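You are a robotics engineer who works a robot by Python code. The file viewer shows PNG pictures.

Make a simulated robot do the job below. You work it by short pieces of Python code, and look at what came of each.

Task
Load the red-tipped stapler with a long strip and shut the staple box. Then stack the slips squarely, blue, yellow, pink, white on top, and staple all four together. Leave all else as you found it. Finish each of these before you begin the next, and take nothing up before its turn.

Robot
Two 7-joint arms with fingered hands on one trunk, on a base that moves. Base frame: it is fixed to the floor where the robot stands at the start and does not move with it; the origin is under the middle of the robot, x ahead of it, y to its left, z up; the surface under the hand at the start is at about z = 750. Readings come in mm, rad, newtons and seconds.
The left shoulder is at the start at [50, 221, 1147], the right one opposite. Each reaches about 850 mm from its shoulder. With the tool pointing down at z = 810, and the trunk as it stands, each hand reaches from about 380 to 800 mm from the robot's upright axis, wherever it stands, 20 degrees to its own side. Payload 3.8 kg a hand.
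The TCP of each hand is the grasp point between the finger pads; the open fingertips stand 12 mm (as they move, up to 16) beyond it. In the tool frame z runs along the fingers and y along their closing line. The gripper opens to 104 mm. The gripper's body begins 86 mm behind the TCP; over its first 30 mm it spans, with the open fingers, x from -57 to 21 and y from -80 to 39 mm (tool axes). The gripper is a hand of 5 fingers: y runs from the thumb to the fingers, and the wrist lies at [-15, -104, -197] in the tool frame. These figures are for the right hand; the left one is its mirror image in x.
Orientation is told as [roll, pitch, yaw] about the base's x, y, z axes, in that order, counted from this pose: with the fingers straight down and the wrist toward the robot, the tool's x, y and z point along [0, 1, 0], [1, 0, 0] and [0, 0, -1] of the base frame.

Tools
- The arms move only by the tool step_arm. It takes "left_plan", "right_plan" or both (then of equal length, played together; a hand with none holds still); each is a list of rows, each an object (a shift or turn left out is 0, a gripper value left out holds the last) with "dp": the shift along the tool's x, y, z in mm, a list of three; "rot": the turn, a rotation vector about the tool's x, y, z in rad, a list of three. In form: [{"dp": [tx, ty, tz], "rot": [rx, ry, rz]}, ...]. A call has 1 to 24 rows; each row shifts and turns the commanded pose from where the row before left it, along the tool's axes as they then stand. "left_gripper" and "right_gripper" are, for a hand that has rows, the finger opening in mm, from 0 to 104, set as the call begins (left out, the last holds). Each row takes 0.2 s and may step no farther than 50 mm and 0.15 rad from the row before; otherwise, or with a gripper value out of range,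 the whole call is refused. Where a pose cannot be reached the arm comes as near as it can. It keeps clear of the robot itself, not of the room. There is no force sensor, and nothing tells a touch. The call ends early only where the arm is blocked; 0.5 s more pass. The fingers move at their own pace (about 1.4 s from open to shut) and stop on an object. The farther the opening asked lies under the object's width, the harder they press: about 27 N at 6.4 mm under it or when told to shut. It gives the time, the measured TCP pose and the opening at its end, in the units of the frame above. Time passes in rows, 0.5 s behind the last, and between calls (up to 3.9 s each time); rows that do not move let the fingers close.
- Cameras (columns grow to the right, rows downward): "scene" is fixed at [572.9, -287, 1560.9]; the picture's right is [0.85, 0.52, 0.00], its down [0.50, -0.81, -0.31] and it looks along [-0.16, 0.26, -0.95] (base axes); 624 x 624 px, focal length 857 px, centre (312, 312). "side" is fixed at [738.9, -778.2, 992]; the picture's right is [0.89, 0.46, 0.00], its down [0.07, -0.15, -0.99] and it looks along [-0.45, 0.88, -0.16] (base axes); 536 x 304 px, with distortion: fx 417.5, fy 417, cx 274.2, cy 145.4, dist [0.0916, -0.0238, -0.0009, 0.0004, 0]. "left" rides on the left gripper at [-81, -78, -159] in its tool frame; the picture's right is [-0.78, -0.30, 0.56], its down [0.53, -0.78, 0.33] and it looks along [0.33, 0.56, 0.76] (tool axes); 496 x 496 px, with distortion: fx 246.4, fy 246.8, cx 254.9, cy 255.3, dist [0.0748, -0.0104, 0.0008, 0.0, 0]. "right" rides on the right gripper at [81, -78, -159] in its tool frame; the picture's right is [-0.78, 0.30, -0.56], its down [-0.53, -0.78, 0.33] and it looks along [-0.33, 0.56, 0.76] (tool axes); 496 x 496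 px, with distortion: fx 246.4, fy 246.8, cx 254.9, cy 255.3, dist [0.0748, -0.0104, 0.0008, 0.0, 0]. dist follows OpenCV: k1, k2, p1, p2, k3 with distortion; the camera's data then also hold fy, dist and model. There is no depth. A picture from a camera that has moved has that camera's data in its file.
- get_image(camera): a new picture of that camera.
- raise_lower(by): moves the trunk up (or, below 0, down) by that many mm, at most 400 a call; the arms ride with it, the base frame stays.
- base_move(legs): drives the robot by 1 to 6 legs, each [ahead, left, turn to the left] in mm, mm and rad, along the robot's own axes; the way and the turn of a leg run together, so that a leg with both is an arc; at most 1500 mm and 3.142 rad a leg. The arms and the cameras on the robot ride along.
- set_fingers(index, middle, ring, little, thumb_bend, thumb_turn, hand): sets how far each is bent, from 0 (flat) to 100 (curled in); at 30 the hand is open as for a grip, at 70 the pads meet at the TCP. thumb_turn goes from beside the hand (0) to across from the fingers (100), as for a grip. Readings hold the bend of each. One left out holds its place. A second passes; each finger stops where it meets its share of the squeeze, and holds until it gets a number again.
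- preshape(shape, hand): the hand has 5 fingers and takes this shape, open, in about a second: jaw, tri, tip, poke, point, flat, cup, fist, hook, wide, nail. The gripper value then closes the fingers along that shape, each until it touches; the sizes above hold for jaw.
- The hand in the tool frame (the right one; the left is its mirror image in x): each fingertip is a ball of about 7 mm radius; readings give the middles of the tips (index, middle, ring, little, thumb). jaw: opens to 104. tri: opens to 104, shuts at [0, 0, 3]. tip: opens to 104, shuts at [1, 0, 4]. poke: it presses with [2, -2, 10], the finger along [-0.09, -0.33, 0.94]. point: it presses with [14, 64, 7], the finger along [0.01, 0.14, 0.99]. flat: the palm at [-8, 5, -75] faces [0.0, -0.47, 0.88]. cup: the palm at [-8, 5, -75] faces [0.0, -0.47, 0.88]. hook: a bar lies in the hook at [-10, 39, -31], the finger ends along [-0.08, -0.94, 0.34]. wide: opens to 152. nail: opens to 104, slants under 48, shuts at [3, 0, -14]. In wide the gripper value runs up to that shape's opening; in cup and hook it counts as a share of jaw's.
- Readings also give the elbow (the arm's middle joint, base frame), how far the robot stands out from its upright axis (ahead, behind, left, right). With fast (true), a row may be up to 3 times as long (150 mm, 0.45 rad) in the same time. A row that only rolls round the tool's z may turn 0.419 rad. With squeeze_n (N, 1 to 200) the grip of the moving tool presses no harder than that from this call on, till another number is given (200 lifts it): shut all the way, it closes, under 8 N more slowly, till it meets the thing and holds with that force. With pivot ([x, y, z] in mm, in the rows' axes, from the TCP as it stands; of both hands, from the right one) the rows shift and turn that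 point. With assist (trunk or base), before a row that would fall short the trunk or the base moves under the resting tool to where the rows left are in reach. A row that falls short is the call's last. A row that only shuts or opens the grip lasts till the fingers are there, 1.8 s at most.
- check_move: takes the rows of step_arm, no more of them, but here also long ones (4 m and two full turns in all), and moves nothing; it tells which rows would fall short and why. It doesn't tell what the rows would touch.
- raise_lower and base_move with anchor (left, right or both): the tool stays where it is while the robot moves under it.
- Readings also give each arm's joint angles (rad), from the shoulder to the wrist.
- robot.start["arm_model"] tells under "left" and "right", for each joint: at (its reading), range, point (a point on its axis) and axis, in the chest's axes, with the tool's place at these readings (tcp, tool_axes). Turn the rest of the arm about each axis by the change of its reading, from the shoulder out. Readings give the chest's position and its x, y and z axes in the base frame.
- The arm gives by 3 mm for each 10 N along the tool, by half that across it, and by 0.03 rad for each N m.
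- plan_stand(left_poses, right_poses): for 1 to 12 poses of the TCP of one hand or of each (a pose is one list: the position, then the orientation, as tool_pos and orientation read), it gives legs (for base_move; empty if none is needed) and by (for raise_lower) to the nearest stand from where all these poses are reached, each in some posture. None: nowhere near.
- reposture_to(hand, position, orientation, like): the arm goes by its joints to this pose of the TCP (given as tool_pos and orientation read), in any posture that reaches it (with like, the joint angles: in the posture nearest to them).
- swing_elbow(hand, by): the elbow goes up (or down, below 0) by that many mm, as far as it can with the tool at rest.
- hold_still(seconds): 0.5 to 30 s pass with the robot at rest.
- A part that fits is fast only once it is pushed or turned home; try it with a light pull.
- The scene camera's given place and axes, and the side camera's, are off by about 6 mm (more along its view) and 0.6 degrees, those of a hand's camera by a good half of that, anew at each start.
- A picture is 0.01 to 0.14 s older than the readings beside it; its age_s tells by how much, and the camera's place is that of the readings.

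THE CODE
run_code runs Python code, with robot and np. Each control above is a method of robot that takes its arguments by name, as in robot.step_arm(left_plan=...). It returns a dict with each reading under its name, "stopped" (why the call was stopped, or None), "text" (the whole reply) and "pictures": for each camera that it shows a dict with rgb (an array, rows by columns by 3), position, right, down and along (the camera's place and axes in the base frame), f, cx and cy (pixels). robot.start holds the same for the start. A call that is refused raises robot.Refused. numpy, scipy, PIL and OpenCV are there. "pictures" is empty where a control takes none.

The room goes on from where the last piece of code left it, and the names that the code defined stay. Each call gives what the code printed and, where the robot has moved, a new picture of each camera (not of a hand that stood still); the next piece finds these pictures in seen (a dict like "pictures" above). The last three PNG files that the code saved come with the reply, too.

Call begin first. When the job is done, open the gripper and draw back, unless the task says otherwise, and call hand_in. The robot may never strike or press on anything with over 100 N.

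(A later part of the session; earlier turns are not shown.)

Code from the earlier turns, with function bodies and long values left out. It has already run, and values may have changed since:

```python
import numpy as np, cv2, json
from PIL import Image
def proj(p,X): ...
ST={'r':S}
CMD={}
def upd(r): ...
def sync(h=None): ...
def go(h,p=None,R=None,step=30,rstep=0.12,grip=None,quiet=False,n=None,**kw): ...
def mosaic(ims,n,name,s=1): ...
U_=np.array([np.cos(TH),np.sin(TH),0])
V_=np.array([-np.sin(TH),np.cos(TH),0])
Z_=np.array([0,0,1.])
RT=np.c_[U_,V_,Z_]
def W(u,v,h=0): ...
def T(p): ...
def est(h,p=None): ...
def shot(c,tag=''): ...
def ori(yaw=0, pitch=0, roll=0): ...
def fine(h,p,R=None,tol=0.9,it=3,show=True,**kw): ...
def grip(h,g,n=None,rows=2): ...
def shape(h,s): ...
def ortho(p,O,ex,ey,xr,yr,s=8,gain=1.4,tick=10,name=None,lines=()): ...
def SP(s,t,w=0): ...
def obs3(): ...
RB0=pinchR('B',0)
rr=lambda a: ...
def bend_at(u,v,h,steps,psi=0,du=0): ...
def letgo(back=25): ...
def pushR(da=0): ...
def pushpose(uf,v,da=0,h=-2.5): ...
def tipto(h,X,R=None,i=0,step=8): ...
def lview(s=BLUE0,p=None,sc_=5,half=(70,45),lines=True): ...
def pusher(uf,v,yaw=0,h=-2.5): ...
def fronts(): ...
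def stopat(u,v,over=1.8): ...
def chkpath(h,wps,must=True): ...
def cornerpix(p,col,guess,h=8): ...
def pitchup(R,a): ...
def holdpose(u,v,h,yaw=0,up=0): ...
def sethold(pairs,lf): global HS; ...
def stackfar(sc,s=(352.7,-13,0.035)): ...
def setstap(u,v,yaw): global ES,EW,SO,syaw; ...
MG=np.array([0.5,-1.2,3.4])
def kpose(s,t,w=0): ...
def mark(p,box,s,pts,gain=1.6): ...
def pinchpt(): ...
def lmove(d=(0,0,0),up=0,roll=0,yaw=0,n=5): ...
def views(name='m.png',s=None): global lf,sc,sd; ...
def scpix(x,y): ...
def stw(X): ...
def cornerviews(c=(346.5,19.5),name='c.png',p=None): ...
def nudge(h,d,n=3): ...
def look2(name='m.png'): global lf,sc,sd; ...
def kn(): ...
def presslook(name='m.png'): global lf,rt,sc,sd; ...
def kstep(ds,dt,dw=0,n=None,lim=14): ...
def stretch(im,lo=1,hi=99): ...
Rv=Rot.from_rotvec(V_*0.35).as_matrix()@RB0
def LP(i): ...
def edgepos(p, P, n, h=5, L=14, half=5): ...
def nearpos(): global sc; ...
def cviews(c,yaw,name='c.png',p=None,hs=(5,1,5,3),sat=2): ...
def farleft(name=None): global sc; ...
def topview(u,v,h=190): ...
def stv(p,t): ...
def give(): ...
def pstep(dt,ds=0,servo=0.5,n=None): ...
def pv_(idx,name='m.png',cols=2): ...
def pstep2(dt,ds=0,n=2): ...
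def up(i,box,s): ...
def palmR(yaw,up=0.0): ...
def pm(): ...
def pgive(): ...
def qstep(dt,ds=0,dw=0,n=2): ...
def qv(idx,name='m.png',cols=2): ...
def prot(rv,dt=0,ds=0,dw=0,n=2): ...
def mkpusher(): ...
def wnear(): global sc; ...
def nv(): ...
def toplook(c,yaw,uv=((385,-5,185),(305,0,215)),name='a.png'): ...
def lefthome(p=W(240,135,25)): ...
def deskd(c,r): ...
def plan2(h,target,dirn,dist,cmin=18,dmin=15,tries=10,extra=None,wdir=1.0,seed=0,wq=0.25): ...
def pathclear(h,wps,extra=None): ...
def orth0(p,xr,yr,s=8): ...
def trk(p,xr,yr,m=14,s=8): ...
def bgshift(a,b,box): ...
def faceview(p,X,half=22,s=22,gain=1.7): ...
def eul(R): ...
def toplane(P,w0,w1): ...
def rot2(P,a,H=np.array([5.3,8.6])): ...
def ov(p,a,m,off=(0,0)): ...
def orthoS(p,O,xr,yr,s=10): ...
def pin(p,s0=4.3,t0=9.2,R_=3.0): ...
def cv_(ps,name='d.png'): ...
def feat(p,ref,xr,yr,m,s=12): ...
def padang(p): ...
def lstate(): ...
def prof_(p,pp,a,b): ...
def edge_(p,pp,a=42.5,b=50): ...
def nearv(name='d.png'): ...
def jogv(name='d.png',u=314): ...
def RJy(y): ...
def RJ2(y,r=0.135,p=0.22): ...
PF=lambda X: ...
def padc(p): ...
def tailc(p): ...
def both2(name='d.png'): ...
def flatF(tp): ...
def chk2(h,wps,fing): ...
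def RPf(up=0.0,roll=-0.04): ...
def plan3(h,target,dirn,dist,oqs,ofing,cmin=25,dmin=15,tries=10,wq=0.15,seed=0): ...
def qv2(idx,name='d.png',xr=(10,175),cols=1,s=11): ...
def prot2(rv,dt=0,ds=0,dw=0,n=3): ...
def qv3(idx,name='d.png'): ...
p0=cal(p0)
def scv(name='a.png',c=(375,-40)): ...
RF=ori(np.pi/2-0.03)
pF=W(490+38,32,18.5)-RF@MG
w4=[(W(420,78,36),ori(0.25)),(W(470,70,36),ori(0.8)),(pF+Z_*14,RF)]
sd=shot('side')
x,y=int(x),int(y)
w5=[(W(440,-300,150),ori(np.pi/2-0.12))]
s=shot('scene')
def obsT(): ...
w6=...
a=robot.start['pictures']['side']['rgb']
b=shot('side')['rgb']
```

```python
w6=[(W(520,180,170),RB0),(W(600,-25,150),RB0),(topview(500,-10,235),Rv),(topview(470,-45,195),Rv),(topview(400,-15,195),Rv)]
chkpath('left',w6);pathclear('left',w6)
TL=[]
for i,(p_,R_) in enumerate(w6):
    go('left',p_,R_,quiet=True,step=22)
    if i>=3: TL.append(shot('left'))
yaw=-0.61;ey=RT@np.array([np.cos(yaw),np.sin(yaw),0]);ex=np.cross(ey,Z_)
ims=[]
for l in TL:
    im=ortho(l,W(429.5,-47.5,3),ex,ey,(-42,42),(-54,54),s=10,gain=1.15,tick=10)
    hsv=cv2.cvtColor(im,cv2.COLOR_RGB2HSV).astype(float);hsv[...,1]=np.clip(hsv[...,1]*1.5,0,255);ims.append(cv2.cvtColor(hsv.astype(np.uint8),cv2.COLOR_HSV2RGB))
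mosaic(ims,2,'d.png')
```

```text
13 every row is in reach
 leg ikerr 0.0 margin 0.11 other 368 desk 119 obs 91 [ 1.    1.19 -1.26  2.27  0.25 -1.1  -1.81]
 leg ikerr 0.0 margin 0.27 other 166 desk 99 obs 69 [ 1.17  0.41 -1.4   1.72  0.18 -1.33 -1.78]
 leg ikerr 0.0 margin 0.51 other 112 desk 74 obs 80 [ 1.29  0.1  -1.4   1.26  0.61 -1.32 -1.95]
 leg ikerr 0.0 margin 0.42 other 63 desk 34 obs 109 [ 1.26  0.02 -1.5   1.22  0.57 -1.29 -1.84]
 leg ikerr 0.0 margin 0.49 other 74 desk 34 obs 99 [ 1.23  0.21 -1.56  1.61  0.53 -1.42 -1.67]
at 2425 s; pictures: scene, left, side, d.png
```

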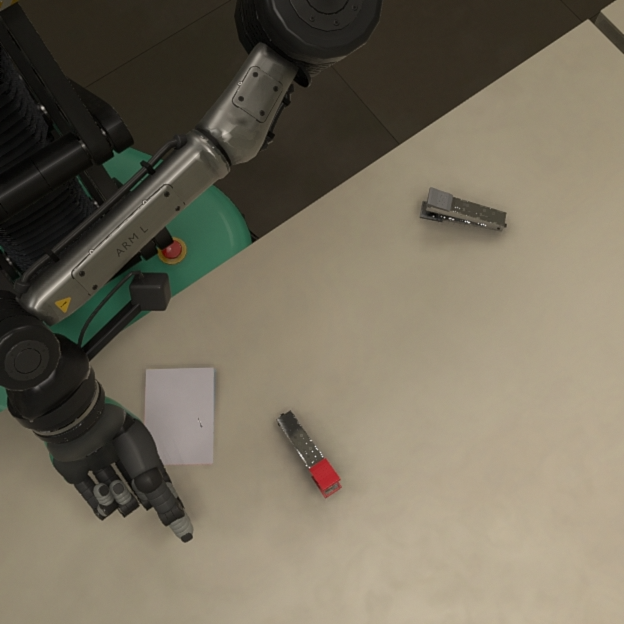

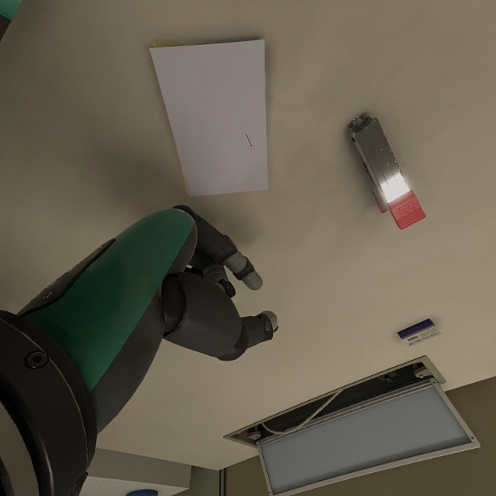

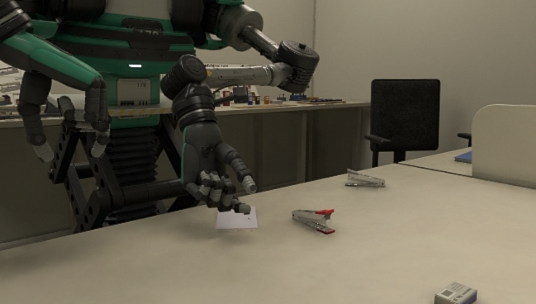

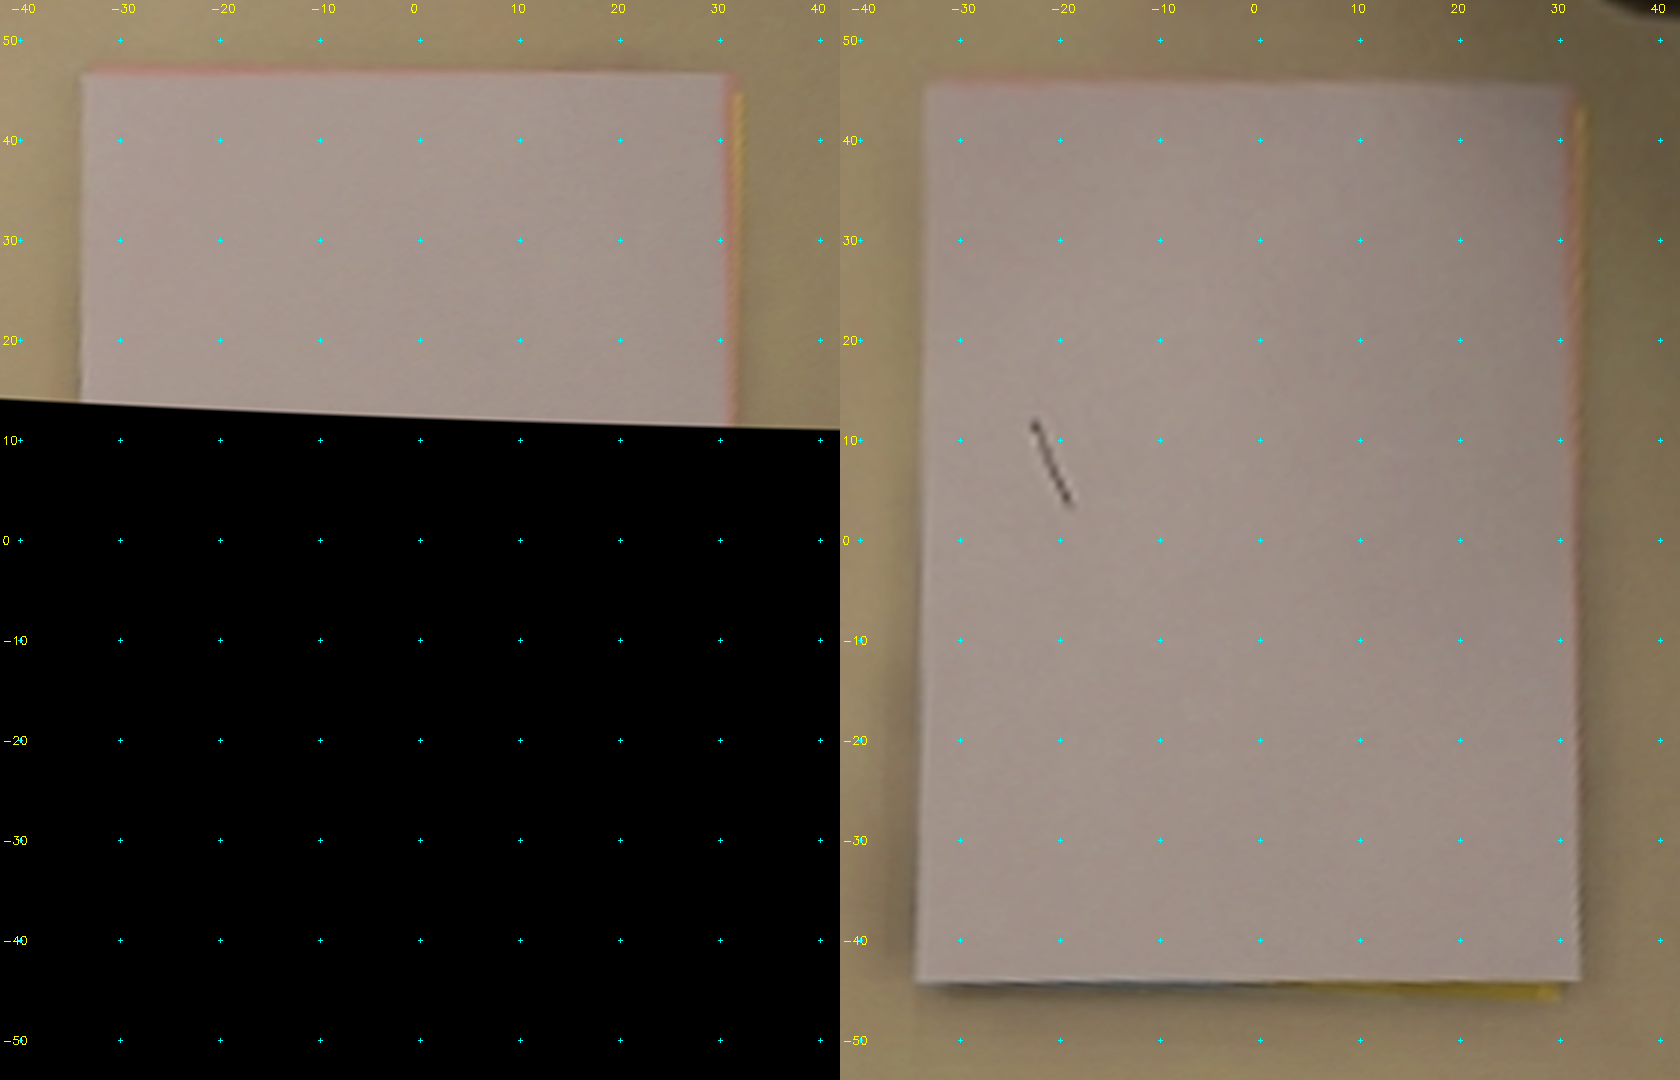

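```python
w7=[(topview(420,10,260),Rv),(W(560,40,170),RB0),(W(520,200,190),RB0)]
chkpath('left',w7);pathclear('left',w7)
for p_,R_ in w7: go('left',p_,R_,quiet=True,step=22)
r=upd(robot.base_move(legs=[[-150,0,0]]));print(r['stopped']);sync()
for h in ('left','right'):
    shape(h,'jaw');grip(h,90,30,rows=6)
print(T(est('left')[0]),T(est('right')[0]))
r=robot.hold_still(seconds=2)
s=shot('scene');b=shot('side')['rgb']
Image.fromarray(cv2.resize(b,None,fx=2.4,fy=2.4,interpolation=cv2.INTER_CUBIC)).save('a.png')
```

```text
7 every row is in reach
 leg ikerr 0.0 margin 0.52 other 101 desk 55 obs 98 [ 1.34  0.29 -1.49  1.71  0.66 -1.49 -1.74]
 leg ikerr 0.0 margin 0.49 other 139 desk 103 obs 80 [ 1.34  0.68 -1.58  2.03  0.29 -1.34 -1.63]
 leg ikerr 0.0 margin 0.20 other 247 desk 121 obs 89 [ 1.18  1.29 -1.39  2.31  0.34 -1.05 -1.8 ]
None
left gap 87.9 tips [[-5.6, 52.1, 3.8], [11.2, 52.3, 3.3], [26.5, 53.3, -0.3], [43.5, 52.9, -16.3], [0.0, -53.1, 3.7]] bend [36.0, 35.0, 35.0, 35.0, 37.0, 98.0]
right gap 89.5 tips [[6.7, 51.7, 4.6], [-11.0, 52.4, 4.0], [-27.5, 52.8, -0.5], [-42.9, 52.0, -15.5], [0.1, -53.0, 3.1]] bend [35.0, 35.0, 35.0, 36.0, 36.0, 98.0]
[369.717 197.231 189.77 ] [ 289.177 -298.099  147.865]
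at 2440 s; pictures: scene, right, left, side, a.png
```

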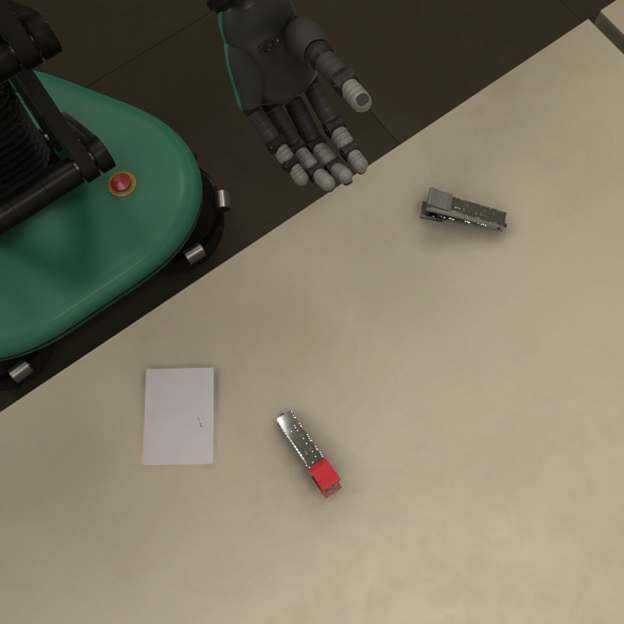

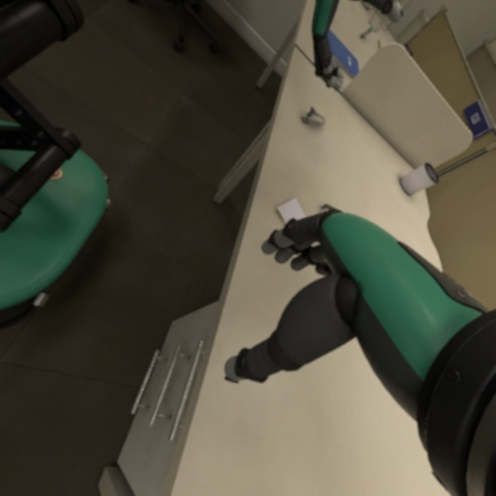

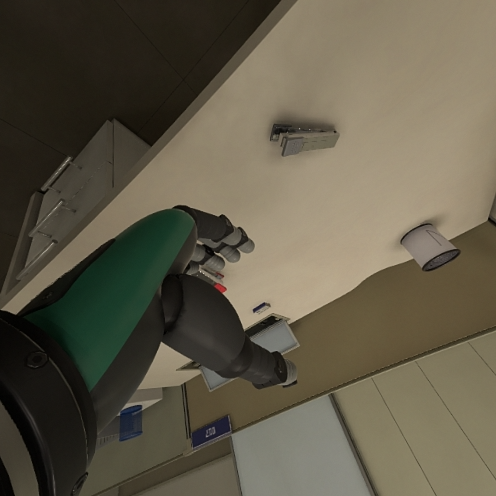

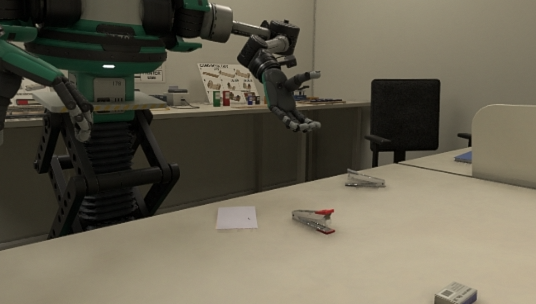

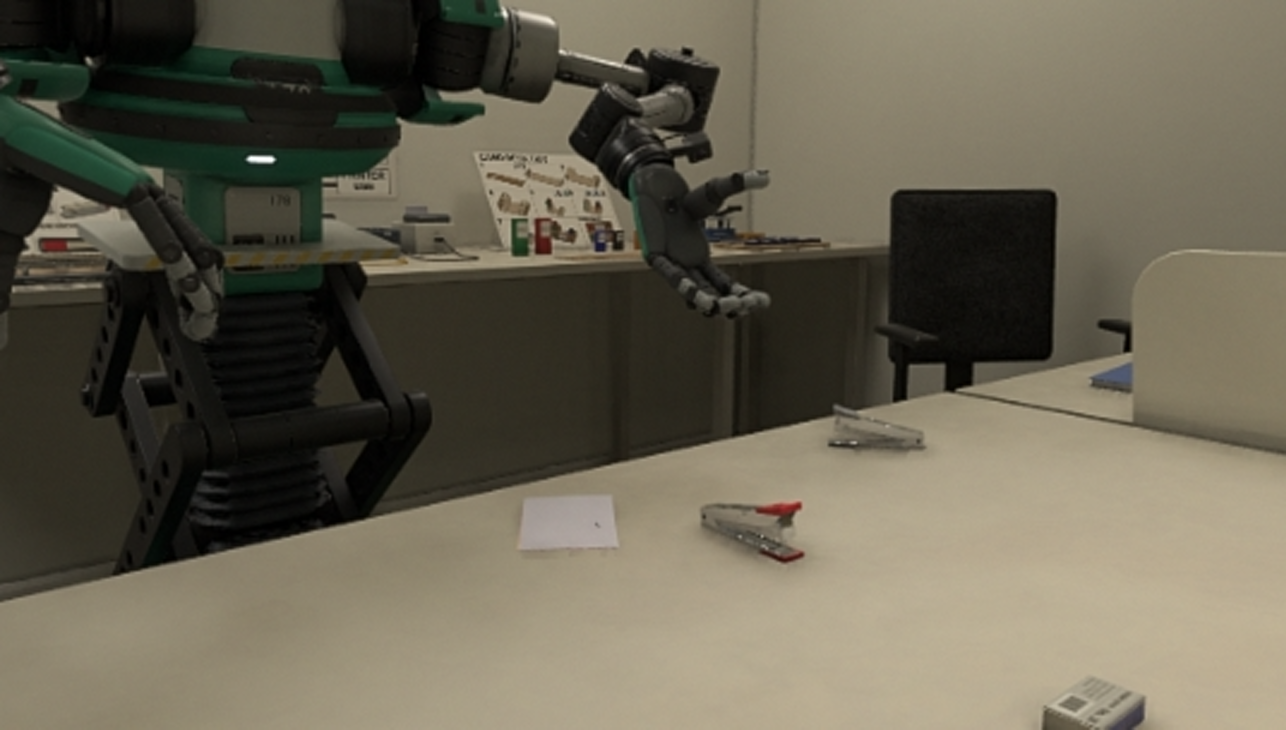

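Request:
hand_in()

```text
Handed in.
```

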